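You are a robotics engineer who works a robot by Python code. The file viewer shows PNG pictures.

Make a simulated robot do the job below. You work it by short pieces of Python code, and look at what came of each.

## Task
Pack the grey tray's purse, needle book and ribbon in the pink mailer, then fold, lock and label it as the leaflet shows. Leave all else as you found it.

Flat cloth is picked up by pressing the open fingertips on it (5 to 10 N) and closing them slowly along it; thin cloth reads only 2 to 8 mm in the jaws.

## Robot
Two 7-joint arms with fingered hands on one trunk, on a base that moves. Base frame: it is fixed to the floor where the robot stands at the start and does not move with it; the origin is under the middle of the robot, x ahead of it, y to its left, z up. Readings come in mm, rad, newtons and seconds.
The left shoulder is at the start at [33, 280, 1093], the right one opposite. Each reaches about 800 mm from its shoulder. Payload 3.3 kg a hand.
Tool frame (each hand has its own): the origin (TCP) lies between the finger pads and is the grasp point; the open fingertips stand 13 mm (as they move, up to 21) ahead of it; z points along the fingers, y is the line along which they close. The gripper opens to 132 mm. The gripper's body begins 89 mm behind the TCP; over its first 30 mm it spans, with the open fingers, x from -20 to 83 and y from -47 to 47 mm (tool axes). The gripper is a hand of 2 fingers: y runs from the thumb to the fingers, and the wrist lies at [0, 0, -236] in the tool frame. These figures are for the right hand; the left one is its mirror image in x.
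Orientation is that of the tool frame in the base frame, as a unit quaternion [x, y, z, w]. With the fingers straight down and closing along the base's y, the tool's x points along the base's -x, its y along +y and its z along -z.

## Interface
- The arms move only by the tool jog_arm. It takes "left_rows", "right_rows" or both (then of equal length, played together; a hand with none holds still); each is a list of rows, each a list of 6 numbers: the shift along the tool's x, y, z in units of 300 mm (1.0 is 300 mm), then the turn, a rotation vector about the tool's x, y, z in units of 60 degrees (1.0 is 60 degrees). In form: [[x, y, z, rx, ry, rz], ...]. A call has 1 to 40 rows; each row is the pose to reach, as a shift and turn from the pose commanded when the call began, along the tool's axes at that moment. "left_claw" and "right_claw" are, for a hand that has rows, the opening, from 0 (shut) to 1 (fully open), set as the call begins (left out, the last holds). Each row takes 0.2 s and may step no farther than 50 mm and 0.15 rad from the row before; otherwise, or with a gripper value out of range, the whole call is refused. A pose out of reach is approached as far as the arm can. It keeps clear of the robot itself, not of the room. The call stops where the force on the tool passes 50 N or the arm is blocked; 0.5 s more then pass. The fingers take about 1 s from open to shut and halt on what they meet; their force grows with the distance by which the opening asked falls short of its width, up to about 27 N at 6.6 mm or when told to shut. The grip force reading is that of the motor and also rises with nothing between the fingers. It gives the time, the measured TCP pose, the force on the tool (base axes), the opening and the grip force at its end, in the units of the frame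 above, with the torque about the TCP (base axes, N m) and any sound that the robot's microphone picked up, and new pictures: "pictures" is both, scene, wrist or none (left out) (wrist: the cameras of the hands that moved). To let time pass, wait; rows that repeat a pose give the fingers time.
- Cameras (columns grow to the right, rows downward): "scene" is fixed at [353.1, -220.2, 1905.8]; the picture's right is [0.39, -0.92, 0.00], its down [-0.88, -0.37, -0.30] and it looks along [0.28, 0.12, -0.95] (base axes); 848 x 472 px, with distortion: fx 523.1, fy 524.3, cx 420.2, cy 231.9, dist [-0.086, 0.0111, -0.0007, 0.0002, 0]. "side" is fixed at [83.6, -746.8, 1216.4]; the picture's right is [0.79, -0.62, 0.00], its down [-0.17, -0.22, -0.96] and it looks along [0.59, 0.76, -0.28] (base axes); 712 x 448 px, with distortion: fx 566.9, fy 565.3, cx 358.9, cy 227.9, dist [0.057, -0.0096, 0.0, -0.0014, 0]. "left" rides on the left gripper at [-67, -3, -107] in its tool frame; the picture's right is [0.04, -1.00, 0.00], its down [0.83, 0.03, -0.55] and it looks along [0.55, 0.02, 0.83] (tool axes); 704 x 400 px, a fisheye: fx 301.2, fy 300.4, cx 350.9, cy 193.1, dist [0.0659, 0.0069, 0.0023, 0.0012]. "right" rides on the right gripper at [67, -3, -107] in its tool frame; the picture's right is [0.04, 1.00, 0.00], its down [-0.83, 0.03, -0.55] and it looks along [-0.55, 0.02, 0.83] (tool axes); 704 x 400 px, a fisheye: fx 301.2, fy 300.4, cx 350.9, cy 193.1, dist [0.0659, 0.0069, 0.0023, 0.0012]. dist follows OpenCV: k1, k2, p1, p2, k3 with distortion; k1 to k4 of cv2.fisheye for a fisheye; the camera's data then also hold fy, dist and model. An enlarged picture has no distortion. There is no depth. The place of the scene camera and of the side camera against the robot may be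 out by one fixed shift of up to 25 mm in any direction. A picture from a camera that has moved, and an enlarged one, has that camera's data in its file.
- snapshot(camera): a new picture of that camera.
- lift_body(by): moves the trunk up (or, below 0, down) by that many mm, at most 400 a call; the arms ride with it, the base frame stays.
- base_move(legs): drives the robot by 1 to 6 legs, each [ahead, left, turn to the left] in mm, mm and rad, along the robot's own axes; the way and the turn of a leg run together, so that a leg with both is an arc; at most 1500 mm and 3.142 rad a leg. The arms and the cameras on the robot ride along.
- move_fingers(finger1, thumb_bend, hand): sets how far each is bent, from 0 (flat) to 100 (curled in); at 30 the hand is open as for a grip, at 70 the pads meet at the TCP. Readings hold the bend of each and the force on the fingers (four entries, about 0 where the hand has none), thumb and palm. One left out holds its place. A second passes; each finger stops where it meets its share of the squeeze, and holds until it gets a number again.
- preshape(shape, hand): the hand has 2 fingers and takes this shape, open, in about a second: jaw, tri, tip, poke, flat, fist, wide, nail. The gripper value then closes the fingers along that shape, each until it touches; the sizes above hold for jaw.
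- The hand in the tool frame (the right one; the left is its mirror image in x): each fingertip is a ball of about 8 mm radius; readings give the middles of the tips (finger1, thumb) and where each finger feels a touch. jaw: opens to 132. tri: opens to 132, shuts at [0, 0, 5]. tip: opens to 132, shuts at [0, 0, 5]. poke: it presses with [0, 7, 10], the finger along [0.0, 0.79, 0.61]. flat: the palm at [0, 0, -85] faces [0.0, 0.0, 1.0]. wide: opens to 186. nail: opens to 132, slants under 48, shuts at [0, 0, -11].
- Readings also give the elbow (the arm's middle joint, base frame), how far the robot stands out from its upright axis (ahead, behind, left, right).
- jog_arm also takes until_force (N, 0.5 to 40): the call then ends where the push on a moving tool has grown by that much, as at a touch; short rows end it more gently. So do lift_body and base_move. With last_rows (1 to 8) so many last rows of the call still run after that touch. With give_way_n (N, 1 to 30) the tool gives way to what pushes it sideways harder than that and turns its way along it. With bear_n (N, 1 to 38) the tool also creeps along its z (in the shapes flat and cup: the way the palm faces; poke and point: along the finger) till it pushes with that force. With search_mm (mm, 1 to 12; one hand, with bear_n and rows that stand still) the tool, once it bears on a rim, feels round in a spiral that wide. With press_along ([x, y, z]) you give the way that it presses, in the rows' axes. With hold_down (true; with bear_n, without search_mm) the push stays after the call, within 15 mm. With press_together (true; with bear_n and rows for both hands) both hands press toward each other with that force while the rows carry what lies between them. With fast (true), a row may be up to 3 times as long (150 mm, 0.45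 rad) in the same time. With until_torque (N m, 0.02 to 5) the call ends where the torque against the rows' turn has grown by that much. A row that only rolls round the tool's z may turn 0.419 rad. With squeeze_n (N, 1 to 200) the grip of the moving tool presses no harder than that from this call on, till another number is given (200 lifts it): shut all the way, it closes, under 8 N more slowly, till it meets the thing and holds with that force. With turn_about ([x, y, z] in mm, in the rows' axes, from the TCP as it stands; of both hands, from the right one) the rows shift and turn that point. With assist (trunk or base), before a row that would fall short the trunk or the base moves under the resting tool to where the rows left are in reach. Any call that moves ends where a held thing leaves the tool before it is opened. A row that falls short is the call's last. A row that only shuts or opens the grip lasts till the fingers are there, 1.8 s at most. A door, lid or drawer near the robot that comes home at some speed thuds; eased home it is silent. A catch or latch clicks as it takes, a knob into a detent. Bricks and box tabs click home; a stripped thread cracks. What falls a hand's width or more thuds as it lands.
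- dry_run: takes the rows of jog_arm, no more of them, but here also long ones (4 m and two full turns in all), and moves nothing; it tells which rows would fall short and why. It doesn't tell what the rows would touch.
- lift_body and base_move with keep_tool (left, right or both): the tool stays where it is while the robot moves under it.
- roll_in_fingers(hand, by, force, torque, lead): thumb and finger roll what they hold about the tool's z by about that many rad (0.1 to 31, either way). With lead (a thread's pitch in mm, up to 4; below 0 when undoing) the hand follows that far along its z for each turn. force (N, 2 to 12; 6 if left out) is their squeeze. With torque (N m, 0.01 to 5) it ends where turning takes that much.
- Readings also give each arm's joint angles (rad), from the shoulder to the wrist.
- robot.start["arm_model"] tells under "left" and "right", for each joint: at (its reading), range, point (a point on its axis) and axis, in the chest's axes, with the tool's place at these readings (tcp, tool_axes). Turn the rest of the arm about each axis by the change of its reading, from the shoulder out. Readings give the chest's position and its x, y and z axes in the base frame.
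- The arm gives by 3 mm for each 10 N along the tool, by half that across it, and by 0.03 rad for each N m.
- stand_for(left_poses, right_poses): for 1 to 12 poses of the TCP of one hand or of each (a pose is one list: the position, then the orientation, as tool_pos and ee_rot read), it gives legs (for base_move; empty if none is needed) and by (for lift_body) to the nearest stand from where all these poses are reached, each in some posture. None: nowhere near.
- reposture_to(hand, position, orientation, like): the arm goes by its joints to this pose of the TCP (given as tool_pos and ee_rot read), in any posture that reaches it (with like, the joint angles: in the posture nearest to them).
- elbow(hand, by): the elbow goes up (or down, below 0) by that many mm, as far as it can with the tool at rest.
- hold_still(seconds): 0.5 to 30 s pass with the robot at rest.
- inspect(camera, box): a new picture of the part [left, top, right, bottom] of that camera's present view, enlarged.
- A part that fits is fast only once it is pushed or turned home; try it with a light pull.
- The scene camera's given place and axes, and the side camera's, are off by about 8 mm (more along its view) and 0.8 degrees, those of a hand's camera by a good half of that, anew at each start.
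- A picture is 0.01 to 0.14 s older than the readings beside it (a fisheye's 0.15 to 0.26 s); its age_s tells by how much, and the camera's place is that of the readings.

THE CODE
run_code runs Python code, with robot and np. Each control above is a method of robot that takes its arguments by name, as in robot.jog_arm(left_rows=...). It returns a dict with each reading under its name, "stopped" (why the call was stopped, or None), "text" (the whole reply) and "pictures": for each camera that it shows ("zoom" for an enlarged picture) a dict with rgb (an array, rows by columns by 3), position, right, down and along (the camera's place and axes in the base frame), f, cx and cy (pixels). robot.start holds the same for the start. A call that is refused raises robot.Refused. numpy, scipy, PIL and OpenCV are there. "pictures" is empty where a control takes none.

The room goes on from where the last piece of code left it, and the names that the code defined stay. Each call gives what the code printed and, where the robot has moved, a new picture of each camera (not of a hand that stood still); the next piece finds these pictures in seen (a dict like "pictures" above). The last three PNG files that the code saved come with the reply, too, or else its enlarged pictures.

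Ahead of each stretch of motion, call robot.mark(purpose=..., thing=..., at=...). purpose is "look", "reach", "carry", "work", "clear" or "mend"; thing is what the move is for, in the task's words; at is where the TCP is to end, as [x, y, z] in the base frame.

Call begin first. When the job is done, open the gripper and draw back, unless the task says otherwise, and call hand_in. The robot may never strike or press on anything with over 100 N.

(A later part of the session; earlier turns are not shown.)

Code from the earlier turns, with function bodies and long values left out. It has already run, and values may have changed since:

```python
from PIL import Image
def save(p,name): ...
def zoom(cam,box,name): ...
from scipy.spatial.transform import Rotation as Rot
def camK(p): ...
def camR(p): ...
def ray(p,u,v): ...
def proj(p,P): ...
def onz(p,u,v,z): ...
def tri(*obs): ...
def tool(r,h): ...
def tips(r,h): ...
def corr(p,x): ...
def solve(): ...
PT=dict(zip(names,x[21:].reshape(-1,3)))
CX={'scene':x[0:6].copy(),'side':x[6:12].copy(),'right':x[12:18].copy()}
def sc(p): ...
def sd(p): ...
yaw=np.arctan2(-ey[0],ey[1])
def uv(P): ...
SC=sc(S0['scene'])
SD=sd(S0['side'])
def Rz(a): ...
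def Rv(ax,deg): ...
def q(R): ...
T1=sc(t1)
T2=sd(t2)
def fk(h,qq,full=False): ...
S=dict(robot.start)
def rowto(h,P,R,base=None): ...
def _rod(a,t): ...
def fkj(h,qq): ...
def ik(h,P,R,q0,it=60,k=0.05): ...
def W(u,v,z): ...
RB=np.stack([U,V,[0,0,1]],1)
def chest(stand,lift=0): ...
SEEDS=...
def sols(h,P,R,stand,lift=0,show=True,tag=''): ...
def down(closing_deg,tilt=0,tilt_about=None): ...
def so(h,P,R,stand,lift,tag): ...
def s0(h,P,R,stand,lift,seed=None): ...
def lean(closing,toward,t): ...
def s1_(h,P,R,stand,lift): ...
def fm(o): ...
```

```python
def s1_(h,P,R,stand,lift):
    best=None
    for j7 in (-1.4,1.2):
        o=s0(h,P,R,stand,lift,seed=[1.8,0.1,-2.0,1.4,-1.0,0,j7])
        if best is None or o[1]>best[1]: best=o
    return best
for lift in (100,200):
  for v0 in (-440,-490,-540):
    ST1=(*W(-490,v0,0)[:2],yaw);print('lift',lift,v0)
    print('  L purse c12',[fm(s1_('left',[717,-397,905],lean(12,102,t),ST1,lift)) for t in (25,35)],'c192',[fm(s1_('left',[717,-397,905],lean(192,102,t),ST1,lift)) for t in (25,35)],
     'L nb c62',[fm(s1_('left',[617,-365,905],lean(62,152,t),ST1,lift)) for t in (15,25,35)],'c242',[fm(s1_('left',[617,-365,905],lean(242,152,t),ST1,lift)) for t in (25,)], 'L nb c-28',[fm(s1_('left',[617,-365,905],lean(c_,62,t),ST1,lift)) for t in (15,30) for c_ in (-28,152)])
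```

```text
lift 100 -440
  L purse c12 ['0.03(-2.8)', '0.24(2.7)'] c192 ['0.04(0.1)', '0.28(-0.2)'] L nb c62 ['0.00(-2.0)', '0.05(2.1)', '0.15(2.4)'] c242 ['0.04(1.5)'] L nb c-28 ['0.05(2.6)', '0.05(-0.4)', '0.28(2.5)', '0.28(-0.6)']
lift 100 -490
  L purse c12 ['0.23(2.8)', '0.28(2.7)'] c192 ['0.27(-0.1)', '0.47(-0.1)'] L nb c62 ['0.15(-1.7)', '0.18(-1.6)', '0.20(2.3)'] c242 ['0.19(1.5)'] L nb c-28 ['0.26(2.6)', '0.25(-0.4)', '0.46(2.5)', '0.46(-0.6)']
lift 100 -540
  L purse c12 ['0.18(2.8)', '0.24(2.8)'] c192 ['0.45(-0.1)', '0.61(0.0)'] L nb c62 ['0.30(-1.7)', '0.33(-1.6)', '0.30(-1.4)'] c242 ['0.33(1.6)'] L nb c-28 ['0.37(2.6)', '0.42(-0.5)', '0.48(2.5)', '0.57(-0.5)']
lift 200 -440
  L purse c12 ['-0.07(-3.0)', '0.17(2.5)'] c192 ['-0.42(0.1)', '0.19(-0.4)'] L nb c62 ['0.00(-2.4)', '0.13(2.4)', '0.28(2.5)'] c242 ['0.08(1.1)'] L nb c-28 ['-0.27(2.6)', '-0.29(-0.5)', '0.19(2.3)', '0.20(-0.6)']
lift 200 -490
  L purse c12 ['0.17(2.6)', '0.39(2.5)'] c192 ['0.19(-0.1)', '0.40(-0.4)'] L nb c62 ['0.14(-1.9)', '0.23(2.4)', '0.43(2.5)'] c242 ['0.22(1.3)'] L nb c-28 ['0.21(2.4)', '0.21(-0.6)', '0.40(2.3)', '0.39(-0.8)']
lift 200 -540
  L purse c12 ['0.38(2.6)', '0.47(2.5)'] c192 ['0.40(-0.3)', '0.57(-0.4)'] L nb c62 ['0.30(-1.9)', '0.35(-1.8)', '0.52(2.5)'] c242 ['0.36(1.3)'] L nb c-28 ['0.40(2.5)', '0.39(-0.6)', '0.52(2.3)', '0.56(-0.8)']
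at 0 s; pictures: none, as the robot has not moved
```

```python
from scipy.spatial.transform import Slerp
def upd(r):
    global S
    S.update({k:v for k,v in r.items() if k!='pictures'}); return r
def brief(r,hs=('left','right')):
    print('t',r.get('time_s'),'stopped:',r.get('stopped'), {k:v for k,v in r.items() if 'sound' in k or 'short' in k or 'heard' in k})
    for h in hs:
        p,R=tool(S,h)
        print(' ',h,'uvz',uv(p),'F',np.array(S[h+'_contact_force'])@RB,'open',S[h+'_opening'],'grip',S[h+'_gripper_force'],'ff',S[h+'_finger forces'],'tips',[uv(t).round(1).tolist() for t in tips(S,h)],'q',np.round(S[h+'_joint angles'],2).tolist())
def dense(p0,R0,wps,blend):
    Ps=[np.array(p0,float)]+[np.array(w[0],float) for w in wps]; Rs=[R0]
    for w in wps: Rs.append(Rs[-1] if w[1] is None else w[1])
    d=[max(np.linalg.norm(Ps[i+1]-Ps[i]),330*Rot.from_matrix(Rs[i].T@Rs[i+1]).magnitude(),1e-3) for i in range(len(Ps)-1)]
    s=np.r_[0,np.cumsum(d)]; n=max(int(s[-1]*2),8); ss=np.linspace(0,s[-1],n)
    P=np.stack([np.interp(ss,s,[p[k] for p in Ps]) for k in range(3)],1)
    Q=Slerp(s,Rot.from_matrix(np.array(Rs)))(np.clip(ss,0,s[-1])).as_quat()
    for i in range(1,n):
        if Q[i]@Q[i-1]<0:Q[i]=-Q[i]
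    w=min(int(blend*2),n-2)
    if w>1 and len(wps)>1:
        def sm(X):
            Xe=np.vstack([2*X[0]-X[w:0:-1],X,2*X[-1]-X[-2:-w-2:-1]]);k=np.ones(2*w+1)/(2*w+1)
            return np.stack([np.convolve(Xe[:,j],k,'valid') for j in range(X.shape[1])],1)
        P=sm(P);Q=sm(Q)
    return ss,P,Q/np.linalg.norm(Q,axis=1)[:,None]
def prof(n,ease):
    t=(np.arange(n)+.5); v=np.minimum(1,np.minimum(t/max(ease[0],1e-6),(n-t)/max(ease[1],1e-6))); return np.cumsum(v)/v.sum(),v.sum()
def nrows(L,step,ease):
    n=1
    while prof(n,ease)[1]*step<L:n+=1
    return n
def plan(spec,step=44,blend=25,ease=(1.5,3),n=None,base=None):
    D={h:dense(*(base[h] if base else tool(S,h)),w,blend) for h,w in spec.items()}
    N=n or max(nrows(d[0][-1],step,ease) for d in D.values()); f=prof(N,ease)[0]; out={}
    for h,(ss,P,Q) in D.items():
        rows=[]
        for a in f*ss[-1]:
            p=np.array([np.interp(a,ss,P[:,k]) for k in range(3)]);qq=np.array([np.interp(a,ss,Q[:,k]) for k in range(4)])
            rows.append([float(z) for z in rowto(h,p,Rot.from_quat(qq).as_matrix(),base[h] if base else None)])
        out[h+'_rows']=rows
    return out
def dry(spec,**k):
    rows=plan(spec,**k); r=robot.dry_run(**rows); print(len(list(rows.values())[0]),'rows:',r['text'].split('\n')[0:2]); return r
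def go(spec,step=44,blend=25,ease=(1.5,3),n=None,hold=0,check=True,**kw):
    rows=plan(spec,step,blend,ease,n)
    for k in rows: rows[k]+= [rows[k][-1]]*hold
    if check:
        t=robot.dry_run(**rows)['text']
        if 'fall short' in t: raise RuntimeError(t)
    r=upd(robot.jog_arm(**rows,**kw)); brief(r,list(spec)); return r
def still(h,n=1,**kw):
    r=upd(robot.jog_arm(**{h+'_rows':[[0]*6]*n},**kw)); brief(r,[h]); return r
def mark(purpose,thing,at): robot.mark(purpose=purpose,thing=thing,at=[float(a) for a in at])
def pose2(): return np.array(S['robot x, y, heading'],float)
def leg(a,b):
    # straight leg when headings agree, else the arc that ends at b
    d=Rz(-a[2])[:2,:2]@(np.array(b[:2])-np.array(a[:2])); th=b[2]-a[2]
    if abs(th)>1e-4:
        M=np.array([[np.sin(th),np.cos(th)-1],[1-np.cos(th),np.sin(th)]])/th; d=np.linalg.solve(M,d)
    return [float(d[0]),float(d[1]),float(th)]
LIFT=130
ST1=(*W(-495,-510,0)[:2],yaw); ST2=(*W(-495,10,0)[:2],yaw)
yd=np.degrees(yaw)
print(fm(s1_('left',[717,-397,905],lean(12.3,102.3,28),ST1,LIFT)),fm(s1_('left',[717,-385,1030],lean(12.3,102.3,28),ST1,LIFT)),fm(s1_('right',[617,-365,905],lean(152.3,-117.7,18),ST1,LIFT)))
print(fm(s1_('left',W(-78,45,905),lean(yd,yd+90,28),ST2,LIFT)),fm(s1_('right',W(-45,-45,905),lean(yd+180,yd-90,18),ST2,LIFT)),fm(s1_('right',W(-75,-35,905),lean(yd+90,yd+180,18),ST2,LIFT)))
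for c_ in (100,130,160,180): print(c_,fm(s1_('right',[747,-112,905],lean(c_,c_+90,15),ST2,LIFT)),fm(s1_('right',W(-112,-50,905),lean(c_,c_+90,15),ST2,LIFT)))
print(ST1,ST2,leg(pose2(),ST1))
```

```text
0.29(2.7) 0.26(-2.7) 0.52(0.4)
0.24(2.8) 0.55(-0.2) 0.29(1.8)
100 0.45(0.7) 0.40(1.6)
130 0.49(0.1) 0.50(0.9)
160 0.48(-0.5) 0.56(0.3)
180 0.41(-0.9) 0.56(-0.1)
(np.float64(223.37295240075295), np.float64(-313.9612259885261), np.float64(-0.08397379213182428)) (np.float64(266.9880227854354), np.float64(204.20643571503788), np.float64(-0.08397379213182428)) [237.72190997627473, -304.57297903835195, -0.08597379213182428]
at 0 s; pictures: none, as the robot has not moved
```

```python
PUc=np.array([717.5,-396.6,0]); NBc=np.array([616.8,-365.4,0]); RIc=np.array([746.7,-112.5,0]); ZT=885.0
RLp=lean(12.3,102.3,28); RRn=lean(152.3,-117.7,18)
def rel(P,R,frm,to):
    Rr=Rz(to[2]-frm[2]); return np.array([to[0],to[1],0])+Rr@(np.array(P)-np.array([frm[0],frm[1],0])),Rr@R
PLpre=PUc+[0,0,905]-RLp[:,2]*60+[0,0,75]
mark('reach','purse',PUc+[0,0,905])
r=upd(robot.lift_body(by=LIFT)); print(r['chest position'],r['chest axes'])
P_,R_=rel(PLpre,RLp,ST1,pose2())
like=s0('left',PLpre,RLp,ST1,LIFT,seed=[1.8,0.1,-2.0,1.4,-1.0,0,2.6]); print(np.round(like[0],2).tolist(),like[1],P_)
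r=upd(robot.reposture_to(hand='left',position=P_.tolist(),orientation=q(R_),like=like[0].tolist())); brief(r); print(r['text'])
```

```text
[6.9, 0.3, 1222.1] [[0.9998, 0.0, -0.0221], [0.0, 1.0, -0.0008], [0.0221, 0.0008, 0.9998]]
[1.73, 0.08, -1.35, 1.14, -1.34, 0.09, 2.96] 0.04137565961461087 [ 489.5  -13.  1033. ]
t 8.5 stopped: None {}
  left uvz [-254.1 -188.  1031.7] F [0.8 0.2 0.7] open 131.6 grip 0.0 ff [0.1, 0.0, 0.0, 0.0, 0.0, 0.0] tips [[-185.2, -162.3, 1027.3], [-322.8, -217.4, 1027.2]] q [1.69, 0.06, -1.34, 1.08, -1.35, 0.09, 2.92]
  right uvz [-384.9 -413.  1248.3] F [ 0.1 -0.3 -0.2] open 131.9 grip 0.1 ff [0.1, 0.0, 0.0, 0.1, 0.0, 0.0] tips [[-390.8, -339.1, 1242.9], [-379.4, -486.9, 1243.2]] q [2.84, 0.18, -2.35, 1.49, -1.47, 1.22, 0.85]
time_s: 8.5
left_tool_pos: [490.4, -13.3, 1031.7]
left_ee_rot: [0.575, 0.782, -0.142, 0.194]
left_contact_force: [0.8, 0.1, 0.7]
left_torque: [-0.01, 0.01, 0.01]
left_opening: 131.6
left_gripper_force: 0.0
left_shape: jaw
left_bend: [30.0, 30.0]
left_finger forces: [0.1, 0.0, 0.0, 0.0, 0.0, 0.0]
left_fingertips: [[0.2, 73.5, 5.0], [0.9, -74.7, 4.5]]
left_joint angles: [1.689, 0.061, -1.342, 1.082, -1.349, 0.086, 2.923]
left_elbow: [312.4, 271.9, 1259.2]
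right_tool_pos: [341.2, -226.5, 1248.3]
right_ee_rot: [0.0, 1.0, 0.0, -0.001]
right_contact_force: [0.1, -0.3, -0.2]
right_torque: [0.0, 0.01, -0.01]
right_opening: 131.9
right_gripper_force: 0.1
right_shape: jaw
right_bend: [30.0, 30.0]
right_finger forces: [0.1, 0.0, 0.0, 0.1, 0.0, 0.0]
right_fingertips: [[-0.4, 74.1, 5.4], [0.7, -74.1, 5.1]]
right_joint angles: [2.836, 0.175, -2.351, 1.494, -1.47, 1.218, 0.85]
right_elbow: [131.9, -312.2, 1493.1]
trunk travel left (down, up): [-505.0, 256.0]
robot x, y, heading: [-1.6, -0.0, 0.002]
stands out: [574.0, 280.0, 340.0, 382.0]
chest position: [8.8, 0.2, 1221.8]
chest axes: [[0.9997, 0.0, -0.0228], [0.0, 1.0, 0.0005], [0.0228, -0.0005, 0.9997]]
at 9 s; pictures: scene, right, left, side
```

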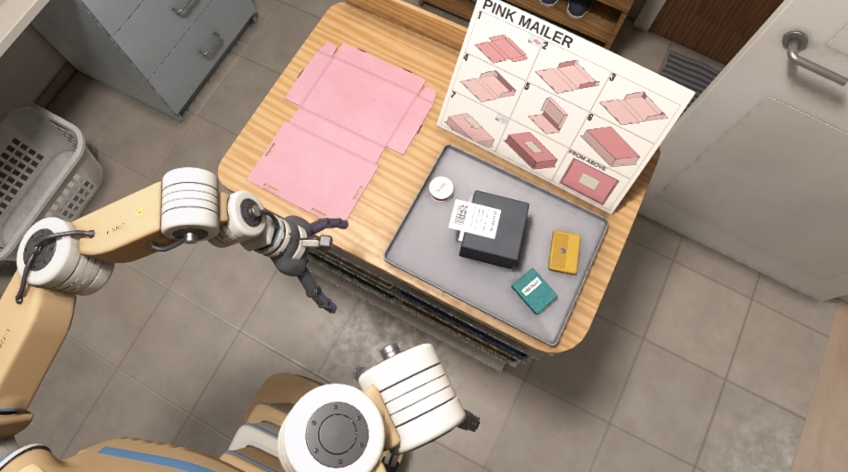

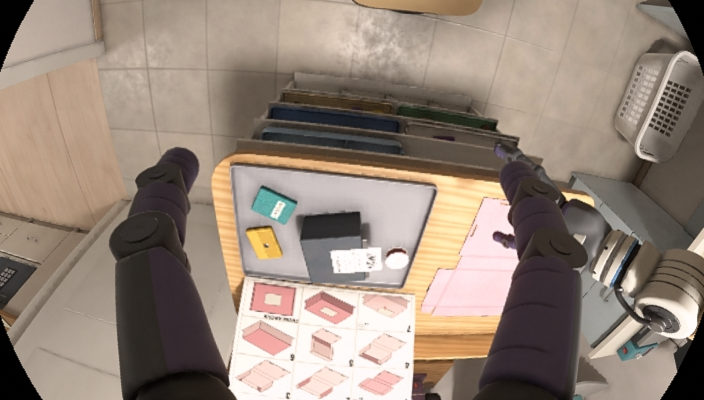

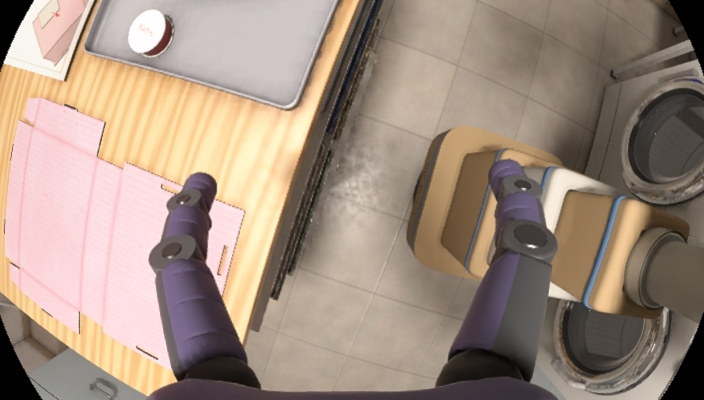

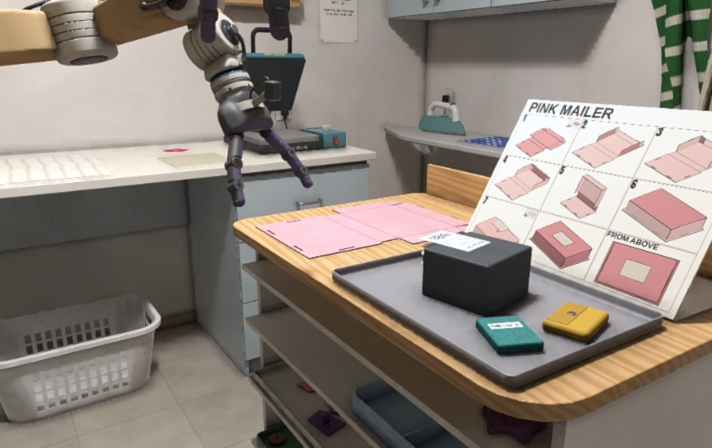

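```python
from PIL import ImageDraw
def over(p,pts,name,rad=None,lines=()):
    im=Image.fromarray(np.asarray(p['rgb']).astype('uint8')); d=ImageDraw.Draw(im)
    for P in pts:
        (a,b),=proj(p,P); rr=3 if rad is None else rad*p['f']/((np.array(P)-p['position'])@p['along'])
        d.ellipse([a-rr,b-rr,a+rr,b+rr],outline=(0,255,0)); d.point([a,b],fill=(255,255,0))
    for L in lines:
        d.line([tuple(z) for z in proj(p,L)],fill=(0,120,255))
    im.save(name)
def zat(cam,P,half,name=None):
    base={'scene':SC,'side':SD}.get(cam) or corr(robot.snapshot(camera=cam)['pictures'][cam],CX.get(cam,np.zeros(6)))
    (a,b),=proj(base,P); H,Wd=base['rgb'].shape[:2]; hh=half*H/Wd if cam in('scene','side') else half
    a=min(max(a,half),Wd-half);b=min(max(b,hh),H-hh)
    p=robot.inspect(camera=cam,box=[int(a-half),int(b-hh),int(a+half),int(b+hh)])['pictures']['zoom']
    if name: save(p,name)
    return corr(p,CX[cam]) if cam in('scene','side') else p
TL=tips(S,'left'); m=np.mean(TL,0)
ca=zat('scene',m,105);cb=zat('side',m,62)
over(ca,TL,'a.png',8);over(cb,TL,'b.png',8)
print(proj(ca,TL),proj(cb,TL))
```

```text
[[455.3  77.3]
 [405.3 404.9]] [[539.7 178.9]
 [151.  280.7]]
at 9 s; pictures: a.png, b.png
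```

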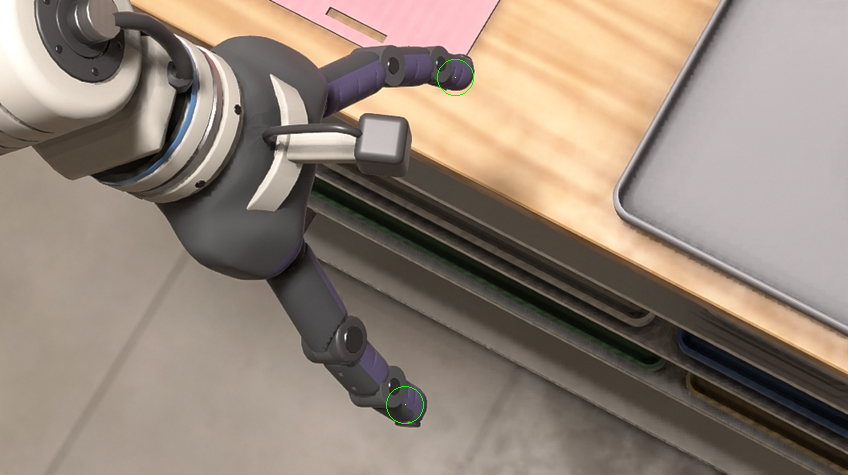

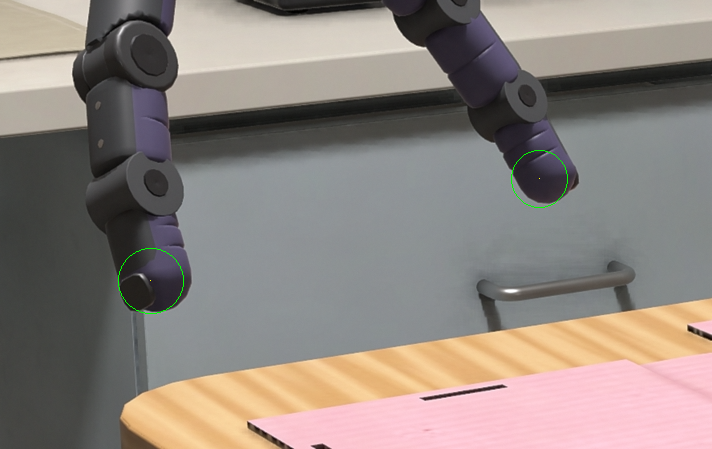

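```python
def chest(stand,lift=None):
    cur=pose2(); Rr=Rz(stand[2]-cur[2]); c=np.array(S['chest position'],float)
    c=np.array([stand[0],stand[1],0])+Rr@(c-np.array([cur[0],cur[1],0]))
    if lift is not None: c[2]=1092.2+lift
    return c,Rr@np.array(S['chest axes']).T
mark('reach','purse',PLpre)
r=upd(robot.base_move(legs=[leg(pose2(),ST1)])); brief(r); print(pose2(),np.round(pose2()[2],3),ST1,tool(S,'left')[0],PLpre)
```

```text
t 11.4 stopped: None {}
  left uvz [  -1.3 -522.4 1031.6] F [-0.   0.5  0. ] open 131.6 grip 0.1 ff [0.0, 0.0, 0.0, 0.0, 0.0, 0.0] tips [[69.4, -502.3, 1027.1], [-72.1, -546.1, 1027.2]] q [1.69, 0.06, -1.34, 1.08, -1.35, 0.09, 2.92]
  right uvz [-149.3 -736.  1247.4] F [ 0.   0.8 -0.4] open 131.9 grip 0.1 ff [0.1, 0.1, 0.1, 0.0, 0.0, 0.0] tips [[-149.2, -661.9, 1242.0], [-149.7, -810.1, 1242.3]] q [2.84, 0.18, -2.35, 1.49, -1.47, 1.22, 0.85]
[ 226.9 -312.3   -0.1] -0.083 (np.float64(223.37295240075295), np.float64(-313.9612259885261), np.float64(-0.08397379213182428)) [ 714.3 -367.7 1031.6] [ 711.5 -369.1 1033. ]
at 11 s; pictures: scene, right, left, side
```

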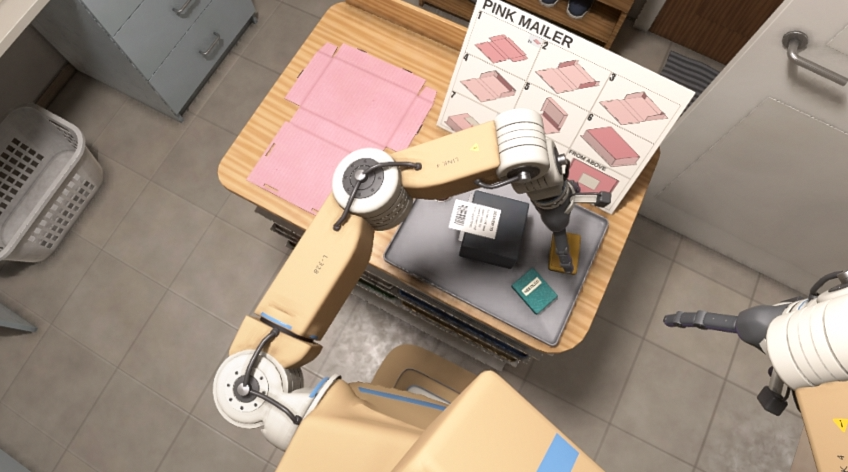

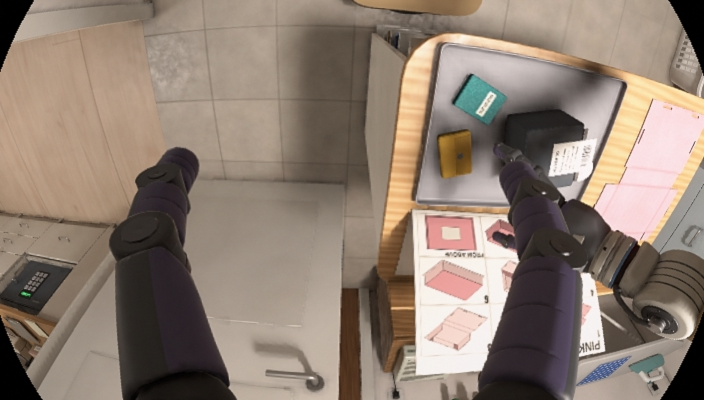

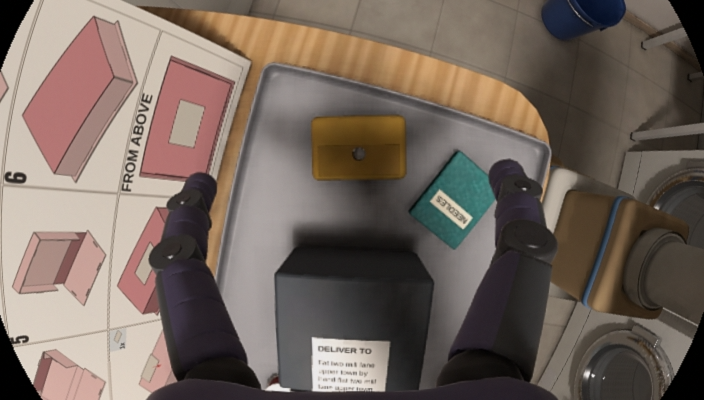

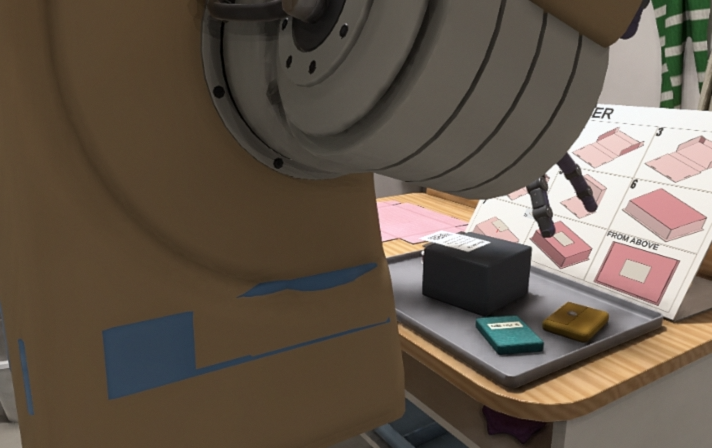

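```python
L=seen['left']; print('snap',onz(L,359,154,903.3),PT['snap'])
print(tri((L,359,154),(T2,540,292),(T1,559,265)))
def tipmid(h): return np.mean(np.array(S[h+'_fingertips']),0)
def tcp_for(h,ball,R,off=None): return np.array(ball,float)-R@(tipmid(h)*[0,0,1] if off is None else np.array(off,float))
ball=PUc+[0,0,ZT+10.0]
mark('reach','purse',tcp_for('left',ball,RLp,[0,0,10]))
PRpre=NBc+[-60,-190,1030]
go({'left':[(tcp_for('left',ball+[0,0,32],RLp,[0,0,10]),RLp)],'right':[(PRpre,RRn)]},left_claw=0.82,right_claw=0.6)
print(S['left_fingertips'],S['right_fingertips'])
```

```text
snap [ 711.7 -385.3  903.3] [ 714.9 -390.3  903.3]
(array([ 713.6, -388.5,  904. ]), [3.8, 2.2, 1.7])
t 14.7 stopped: None {}
  left uvz [   1.3 -545.5  938.6] F [0.7 0.8 0.9] open 106.9 grip 0.1 ff [0.0, 0.0, 0.0, 0.0, 0.1, 0.0] tips [[61.3, -530.0, 933.9], [-57.8, -566.2, 933.7]] q [1.5, -0.0, -1.42, 0.98, -1.18, -0.0, 2.82]
  right uvz [-143.6 -724.  1031.9] F [-1.2 -0.3 -0.3] open 79.6 grip 0.1 ff [0.0, 0.0, 0.0, 0.1, 0.0, 0.0] tips [[-185.9, -703.8, 1027.7], [-98.7, -741.3, 1027.1]] q [2.39, 0.78, -2.18, 2.24, -0.9, 0.33, 0.32]
[[-0.4, 62.0, 5.4], [0.3, -62.5, 5.5]] [[-0.7, 46.8, 4.6], [0.0, -48.1, 5.1]]
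at 15 s; pictures: scene, right, left, side
```

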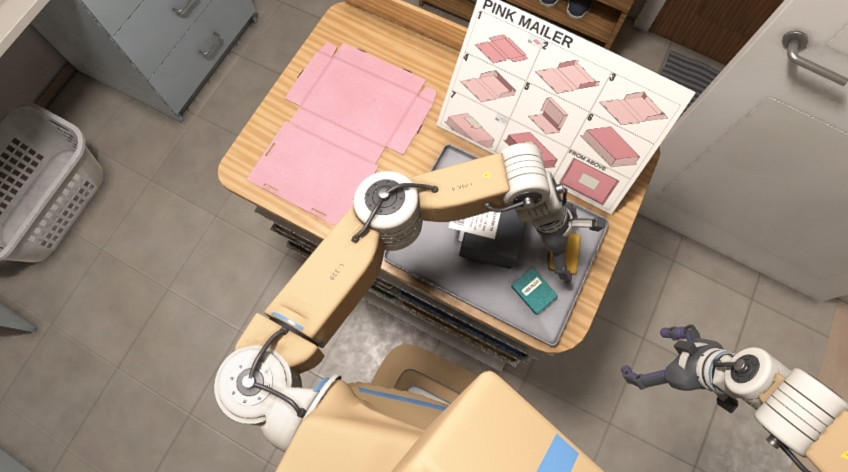

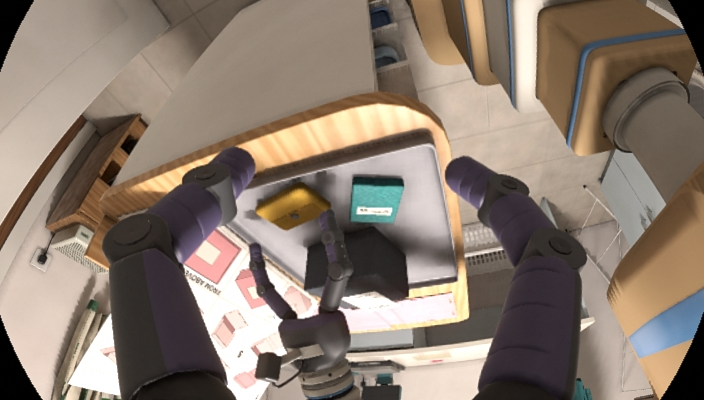

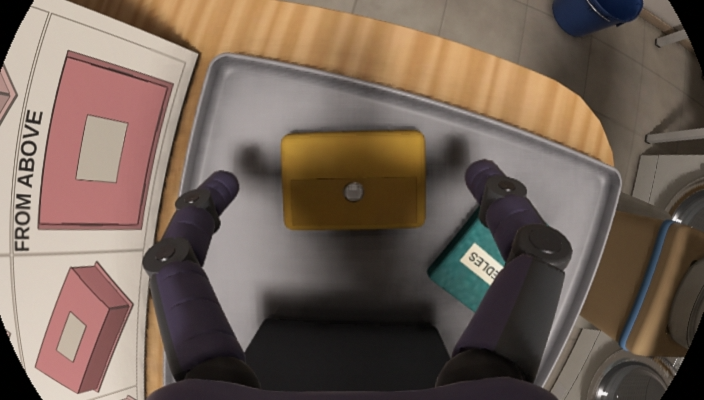

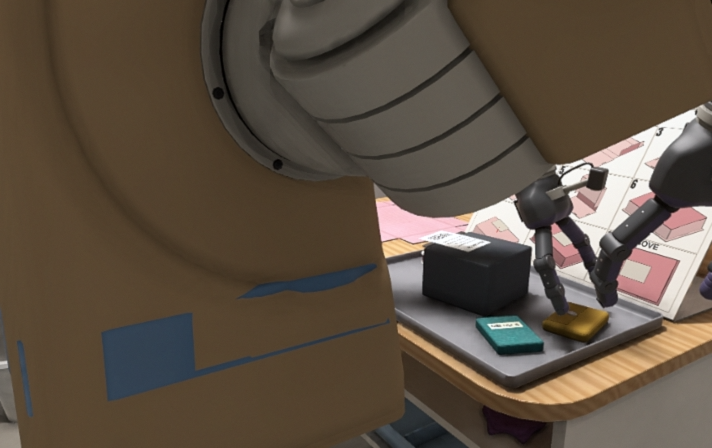

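```python
P=tcp_for('left',PUc+[-0.5,1,ZT+10.5],RLp)
go({'left':[(P,RLp)]},step=20,ease=(1,2))
still('left',1,left_claw=0.0,squeeze_n=10)
print(S['left_fingertips'])
```

```text
t 15.8 stopped: None {}
  left uvz [   3.3 -547.8  899.9] F [0.1 0.4 0.3] open 106.9 grip 0.1 ff [0.1, 0.0, 0.0, 0.0, 0.0, 0.0] tips [[63.3, -532.2, 895.2], [-55.8, -568.5, 895.0]] q [1.44, -0.03, -1.46, 0.92, -1.1, -0.02, 2.75]
t 17.5 stopped: None {}
  left uvz [   3.6 -547.8  899.9] F [0.3 1.1 0.4] open 79.8 grip 10.8 ff [5.9, 0.0, 0.0, 0.0, 5.6, 0.0] tips [[47.9, -536.4, 895.6], [-43.8, -565.2, 895.8]] q [1.44, -0.03, -1.46, 0.92, -1.1, -0.02, 2.75]
[[0.0, 45.7, 4.9], [-0.4, -50.4, 4.9]]
at 18 s; pictures: scene, left, side
```

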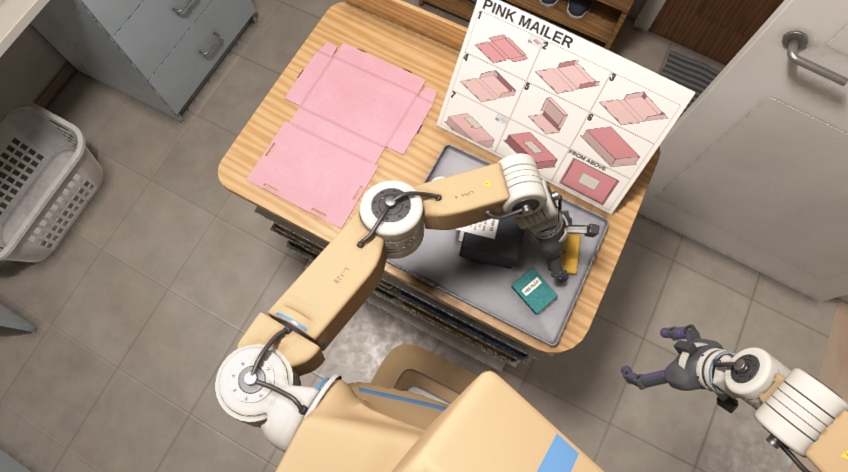

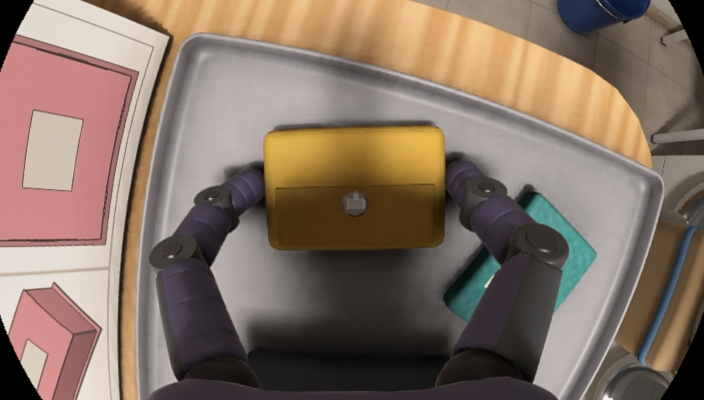

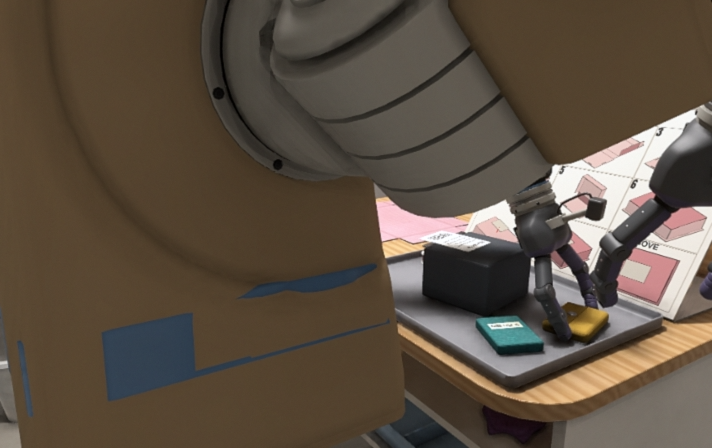

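```python
mark('carry','purse',W(-60,-340,1025))
pL=tool(S,'left')[0]
RLc=lean(yd+4,yd+94,28)
ballN=NBc+[0,0,ZT+10]
go({'left':[(pL+[0,0,125],RLp),(W(-55,-345,1030),RLc)]},blend=35)
mark('reach','needle book',tcp_for('right',ballN,RRn))
go({'right':[(tcp_for('right',ballN+[-8,-15,75],RRn),RRn),(tcp_for('right',ballN+[0,0,28],RRn),RRn)]},blend=35)
```

```text
t 19.0 stopped: stopped in row 5 (left hand): the held thing left the tool; the commanded pose is now the measured one {}
  left uvz [  -1.7 -539.3 1012.7] F [-0.4 -0.2  0. ] open 34.4 grip 0.0 ff [0.0, 0.0, 0.0, 0.1, 0.0, 0.1] tips [[19.9, -535.4, 1008.3], [-28.7, -549.5, 1008.0]] q [1.64, 0.02, -1.34, 1.03, -1.32, 0.05, 2.87]
t 21.9 stopped: None {}
  right uvz [-101.4 -527.5  924.6] F [-1.1 -0.1 -0.1] open 79.6 grip 0.2 ff [0.0, 0.0, 0.0, 0.0, 0.0, 0.0] tips [[-143.7, -507.4, 920.6], [-56.5, -544.8, 919.6]] q [1.95, 0.08, -2.11, 1.75, -0.74, 0.11, 0.54]
at 22 s; pictures: scene, right, left, side
```

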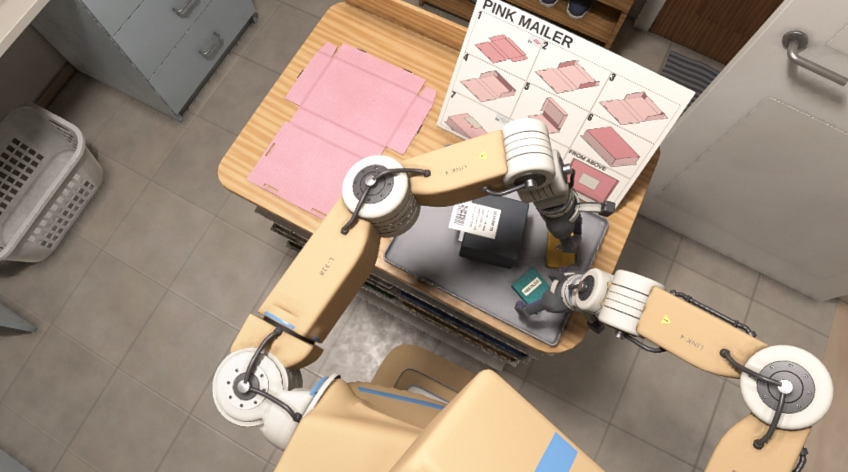

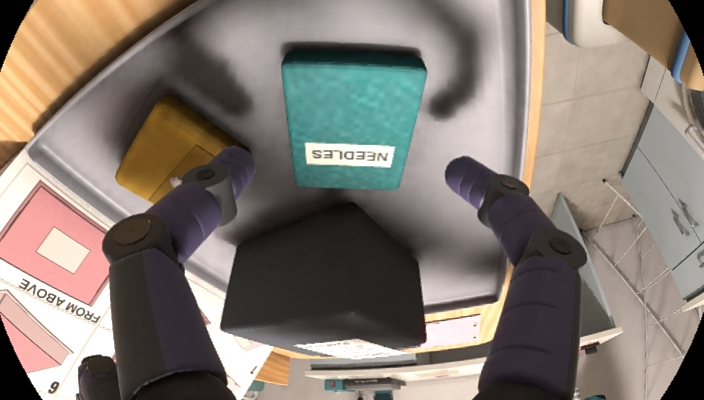

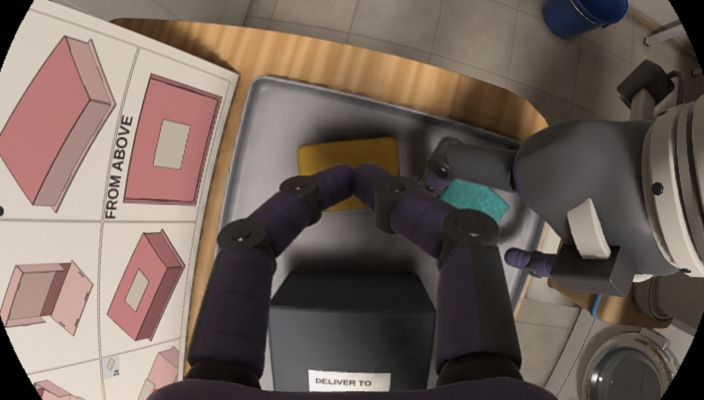

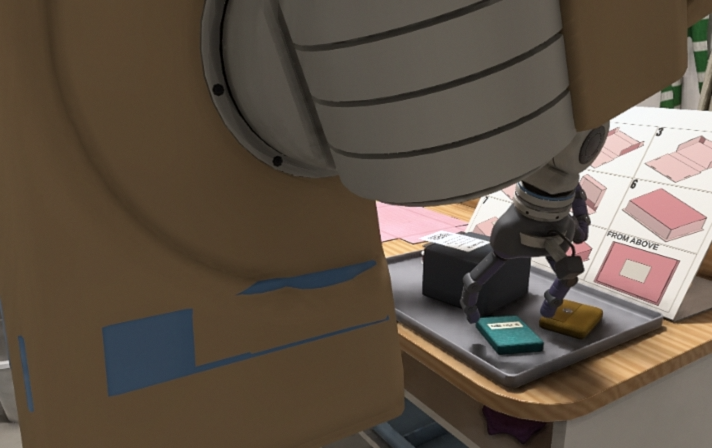

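```python
_go=go
def go(spec,ok=False,**kw):
    r=_go(spec,**kw)
    if r['stopped'] and not ok and 'until_force' not in kw: raise RuntimeError('stopped: '+r['stopped'])
    return r
m=np.array([670,-385,895.])
cb=zat('side',m,75); over(cb,tips(S,'right'),'b.png',8)
ca=zat('scene',m,70); over(ca,tips(S,'right'),'a.png',8)
cc=zoom('right',[90,40,470,260],'c.png')
```

```text
at 22 s; pictures: b.png, a.png, c.png
```

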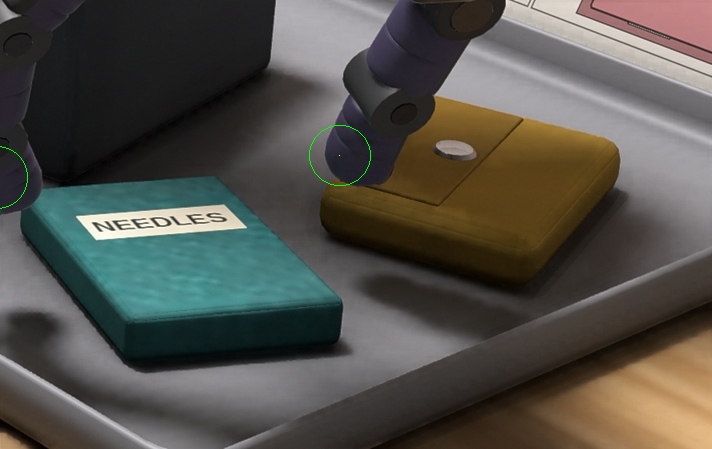

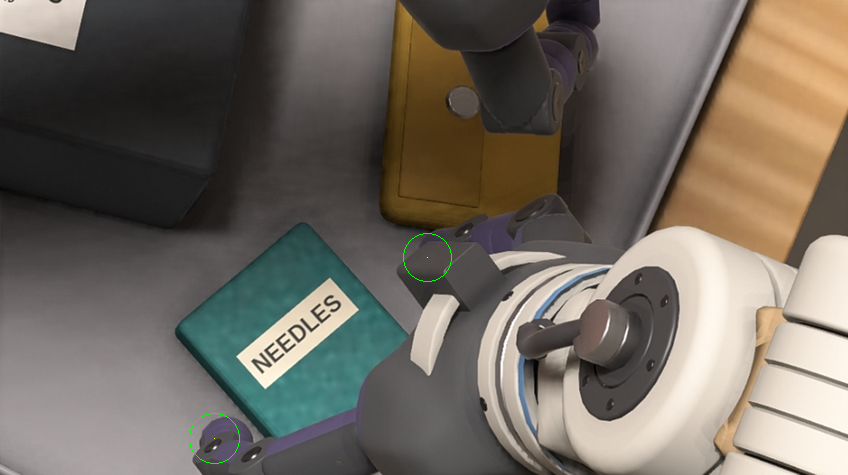

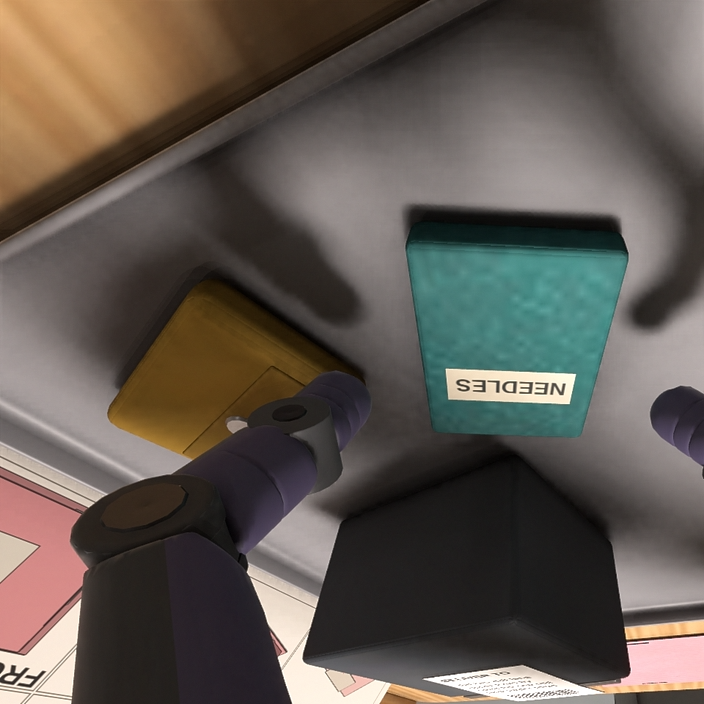

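```python
print('snap',tri((ca,462,101),(cb,454,149)))
f1=tri((ca,482,208),(cb,441,205))[0];f2=onz(ca,399,196,902);f3=onz(cb,523,117,902)
print(f1,f2,f3,np.degrees(np.arctan2(*(f3-f1)[1::-1])))
print('near edge',onz(ca,379,218,894),onz(ca,440,228,894))
ballN=NBc+[-2.5,-1.0,ZT+8]
mark('reach','needle book',tcp_for('right',ballN,RRn))
Rn=tool(S,'right')[1]
go({'right':[(tcp_for('right',ballN+[0,0,8],RRn),RRn)]},step=15,ease=(1,2),right_claw=0.55)
r=go({'right':[(tcp_for('right',ballN+[0,0,-6],RRn),RRn)]},step=2,ease=(0,0),until_force=2.5)
```

```text
snap (array([ 718.9, -381.5,  902.9]), [0.0, 0.0])
[ 685.9 -399.3  902.4] [ 679.4 -372.5  902. ] [ 756.1 -379.9  902. ] 15.41890949419344
near edge [ 672.1 -369.8  894. ] [ 676.8 -390.   894. ]
t 22.9 stopped: None {}
  right uvz [ -99.5 -532.6  905.5] F [ 0.6 -0.3  0.2] open 72.0 grip 0.0 ff [0.1, 0.0, 0.1, 0.0, 0.1, 0.0] tips [[-139.6, -514.3, 899.5], [-57.8, -548.5, 901.3]] q [1.9, 0.08, -2.13, 1.75, -0.71, 0.06, 0.51]
t 24.6 stopped: stopped in row 6 (right hand): the force on the tool changed by as much as was asked; the commanded pose now lies on the row's line, as far along as the tool got {}
  right uvz [-100.8 -531.3  899.1] F [0.2 0.7 2. ] open 72.4 grip 0.0 ff [1.2, 0.1, 0.0, 0.1, 0.1, 0.0] tips [[-140.9, -512.9, 893.2], [-59.1, -547.1, 894.8]] q [1.89, 0.08, -2.14, 1.74, -0.71, 0.05, 0.51]
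at 25 s; pictures: scene, right, side
```

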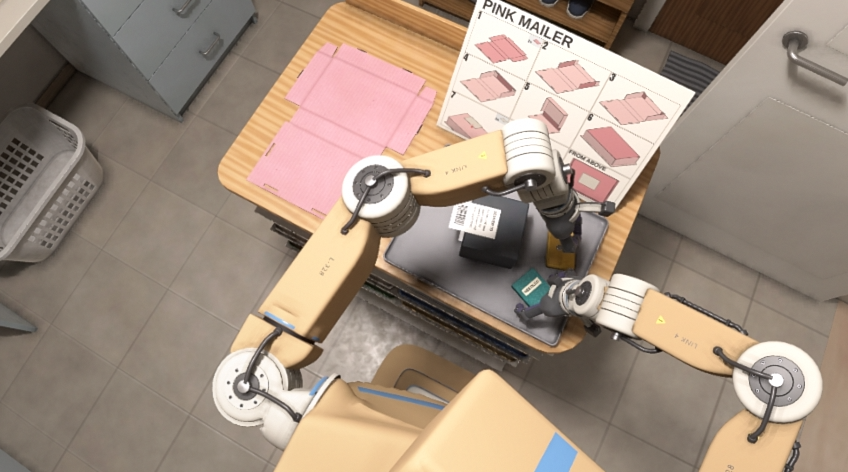

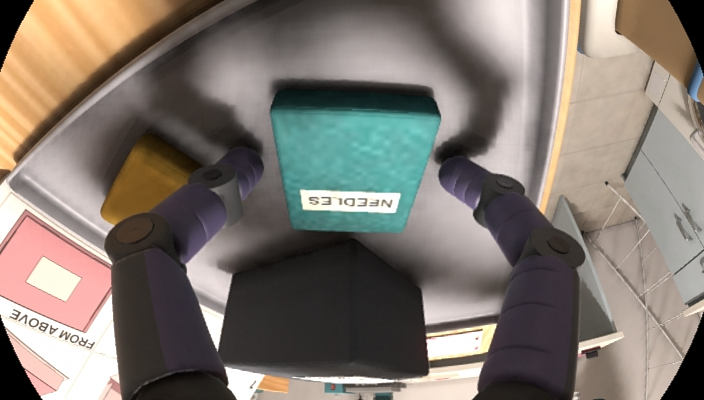

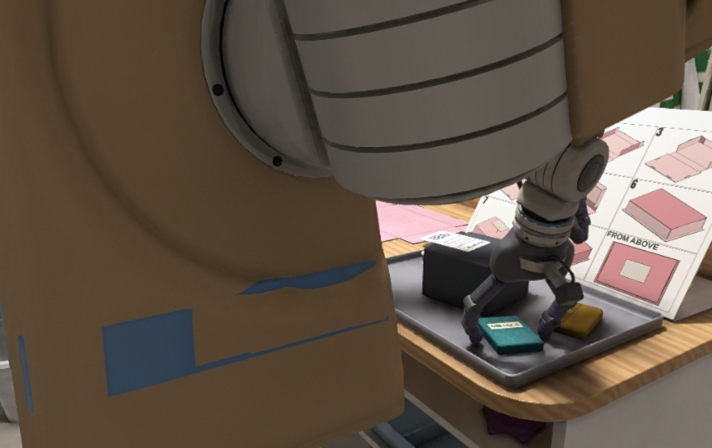

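```python
still('right',1,right_claw=0.0,squeeze_n=14)
mark('carry','needle book',NBc+[-40,-170,1020])
pR=tool(S,'right')[0]
go({'right':[(pR+[0,0,25],RRn)]},step=10,ease=(2,1))
```

```text
t 25.7 stopped: None {}
  right uvz [-100.7 -531.5  899.4] F [-1.  -0.3  2.5] open 55.1 grip 12.6 ff [2.6, 0.0, 0.1, 0.0, 2.0, 0.1] tips [[-135.3, -515.1, 895.3], [-68.2, -543.3, 894.9]] q [1.89, 0.08, -2.14, 1.74, -0.71, 0.05, 0.51]
t 26.8 stopped: None {}
  right uvz [-100.2 -530.4  924.3] F [ 0.2 -0.1 -0.2] open 52.1 grip 14.1 ff [13.2, 0.0, 0.0, 0.0, 13.2, 0.0] tips [[-132.1, -515.1, 919.9], [-69.2, -541.6, 919.9]] q [1.94, 0.09, -2.1, 1.77, -0.74, 0.09, 0.53]
at 27 s; pictures: scene, right, side
```

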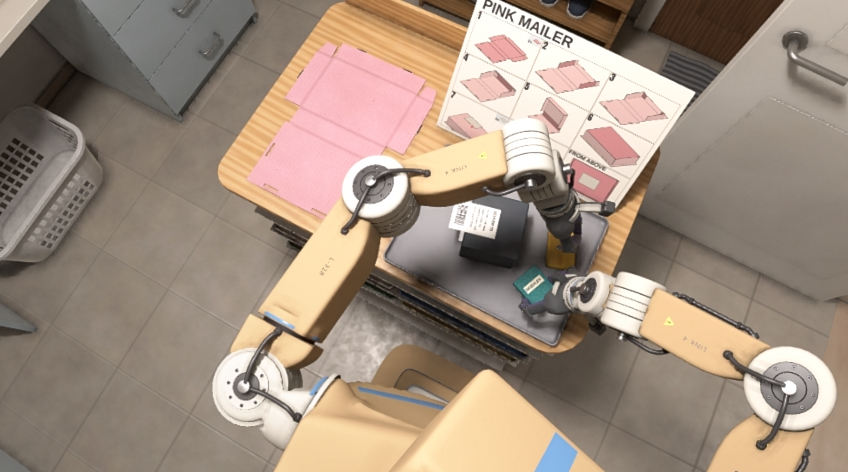

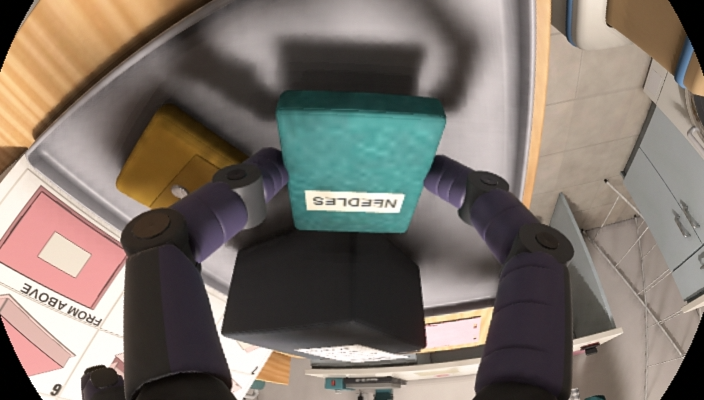

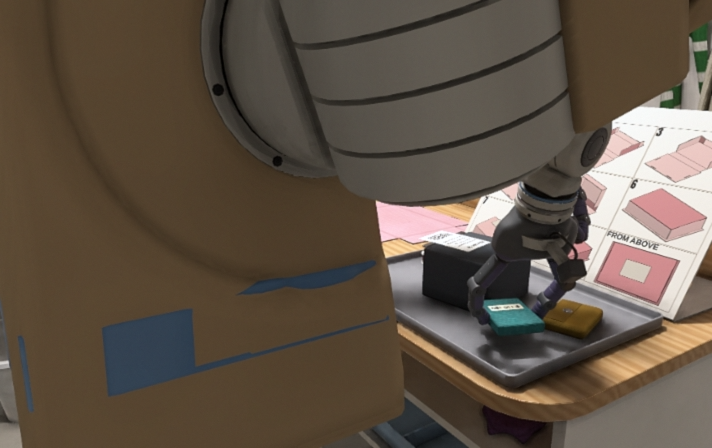

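```python
RRc=lean(yd+180,yd-90,18)
pR=tool(S,'right')[0]
mark('carry','needle book',W(-110,-700,1020))
go({'right':[(pR+[-5,-15,60],RRn),(W(-110,-700,1020),RRc)]},step=35,blend=30,ease=(2,3))
PUc=np.array([720.7,-388.0,0]); RLp=lean(15.4,105.4,26)
ballP=PUc+[0,0,893.6]
mark('mend','purse',tcp_for('left',ballP,RLp))
go({'left':[(tcp_for('left',ballP+[0,0,100],RLp),RLp)]},n=3,left_claw=0.80,squeeze_n=14)
go({'left':[(tcp_for('left',ballP+[0,0,3.5],RLp),RLp)]},step=30,ease=(1,3))
r=go({'left':[(tcp_for('left',ballP+[0,0,-4],RLp),RLp)]},step=2,ease=(0,0),until_force=2)
```

```text
t 29.6 stopped: None {}
  right uvz [-112.2 -700.1 1019.3] F [ 0.3  0.5 -0.1] open 52.1 grip 13.4 ff [13.1, 0.1, 0.0, 0.0, 13.0, 0.1] tips [[-147.6, -698.4, 1015.2], [-80.4, -698.4, 1014.1]] q [2.25, 0.63, -2.18, 1.96, -0.87, 0.49, -0.18]
t 30.7 stopped: None {}
  left uvz [   6.5 -540.3  996.2] F [ 0.7 -0.   0.5] open 101.2 grip 0.2 ff [0.0, 0.0, 0.1, 0.0, 0.1, 0.0] tips [[65.0, -522.0, 990.9], [-49.3, -564.4, 991.6]] q [1.64, -0.04, -1.37, 0.93, -1.31, 0.03, 2.89]
t 32.3 stopped: None {}
  left uvz [   4.8 -538.   902.3] F [ 0.2 -0.4  0.5] open 103.3 grip 0.1 ff [0.1, 0.0, 0.0, 0.0, 0.1, 0.1] tips [[63.4, -519.9, 896.9], [-51.8, -560.4, 899.0]] q [1.44, -0.03, -1.43, 0.92, -1.15, -0.06, 2.8]
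t 33.8 stopped: stopped in row 5 (left hand): the force on the tool changed by as much as was asked; the commanded pose now lies on the row's line, as far along as the tool got {}
  left uvz [   6.9 -539.7  897.8] F [0.9 0.3 0.5] open 103.1 grip 0.0 ff [0.0, 0.0, 0.0, 0.0, 0.1, 0.0] tips [[65.4, -521.6, 892.4], [-49.8, -562.1, 894.5]] q [1.43, -0.04, -1.44, 0.89, -1.14, -0.06, 2.78]
at 34 s; pictures: scene, right, left, side
```

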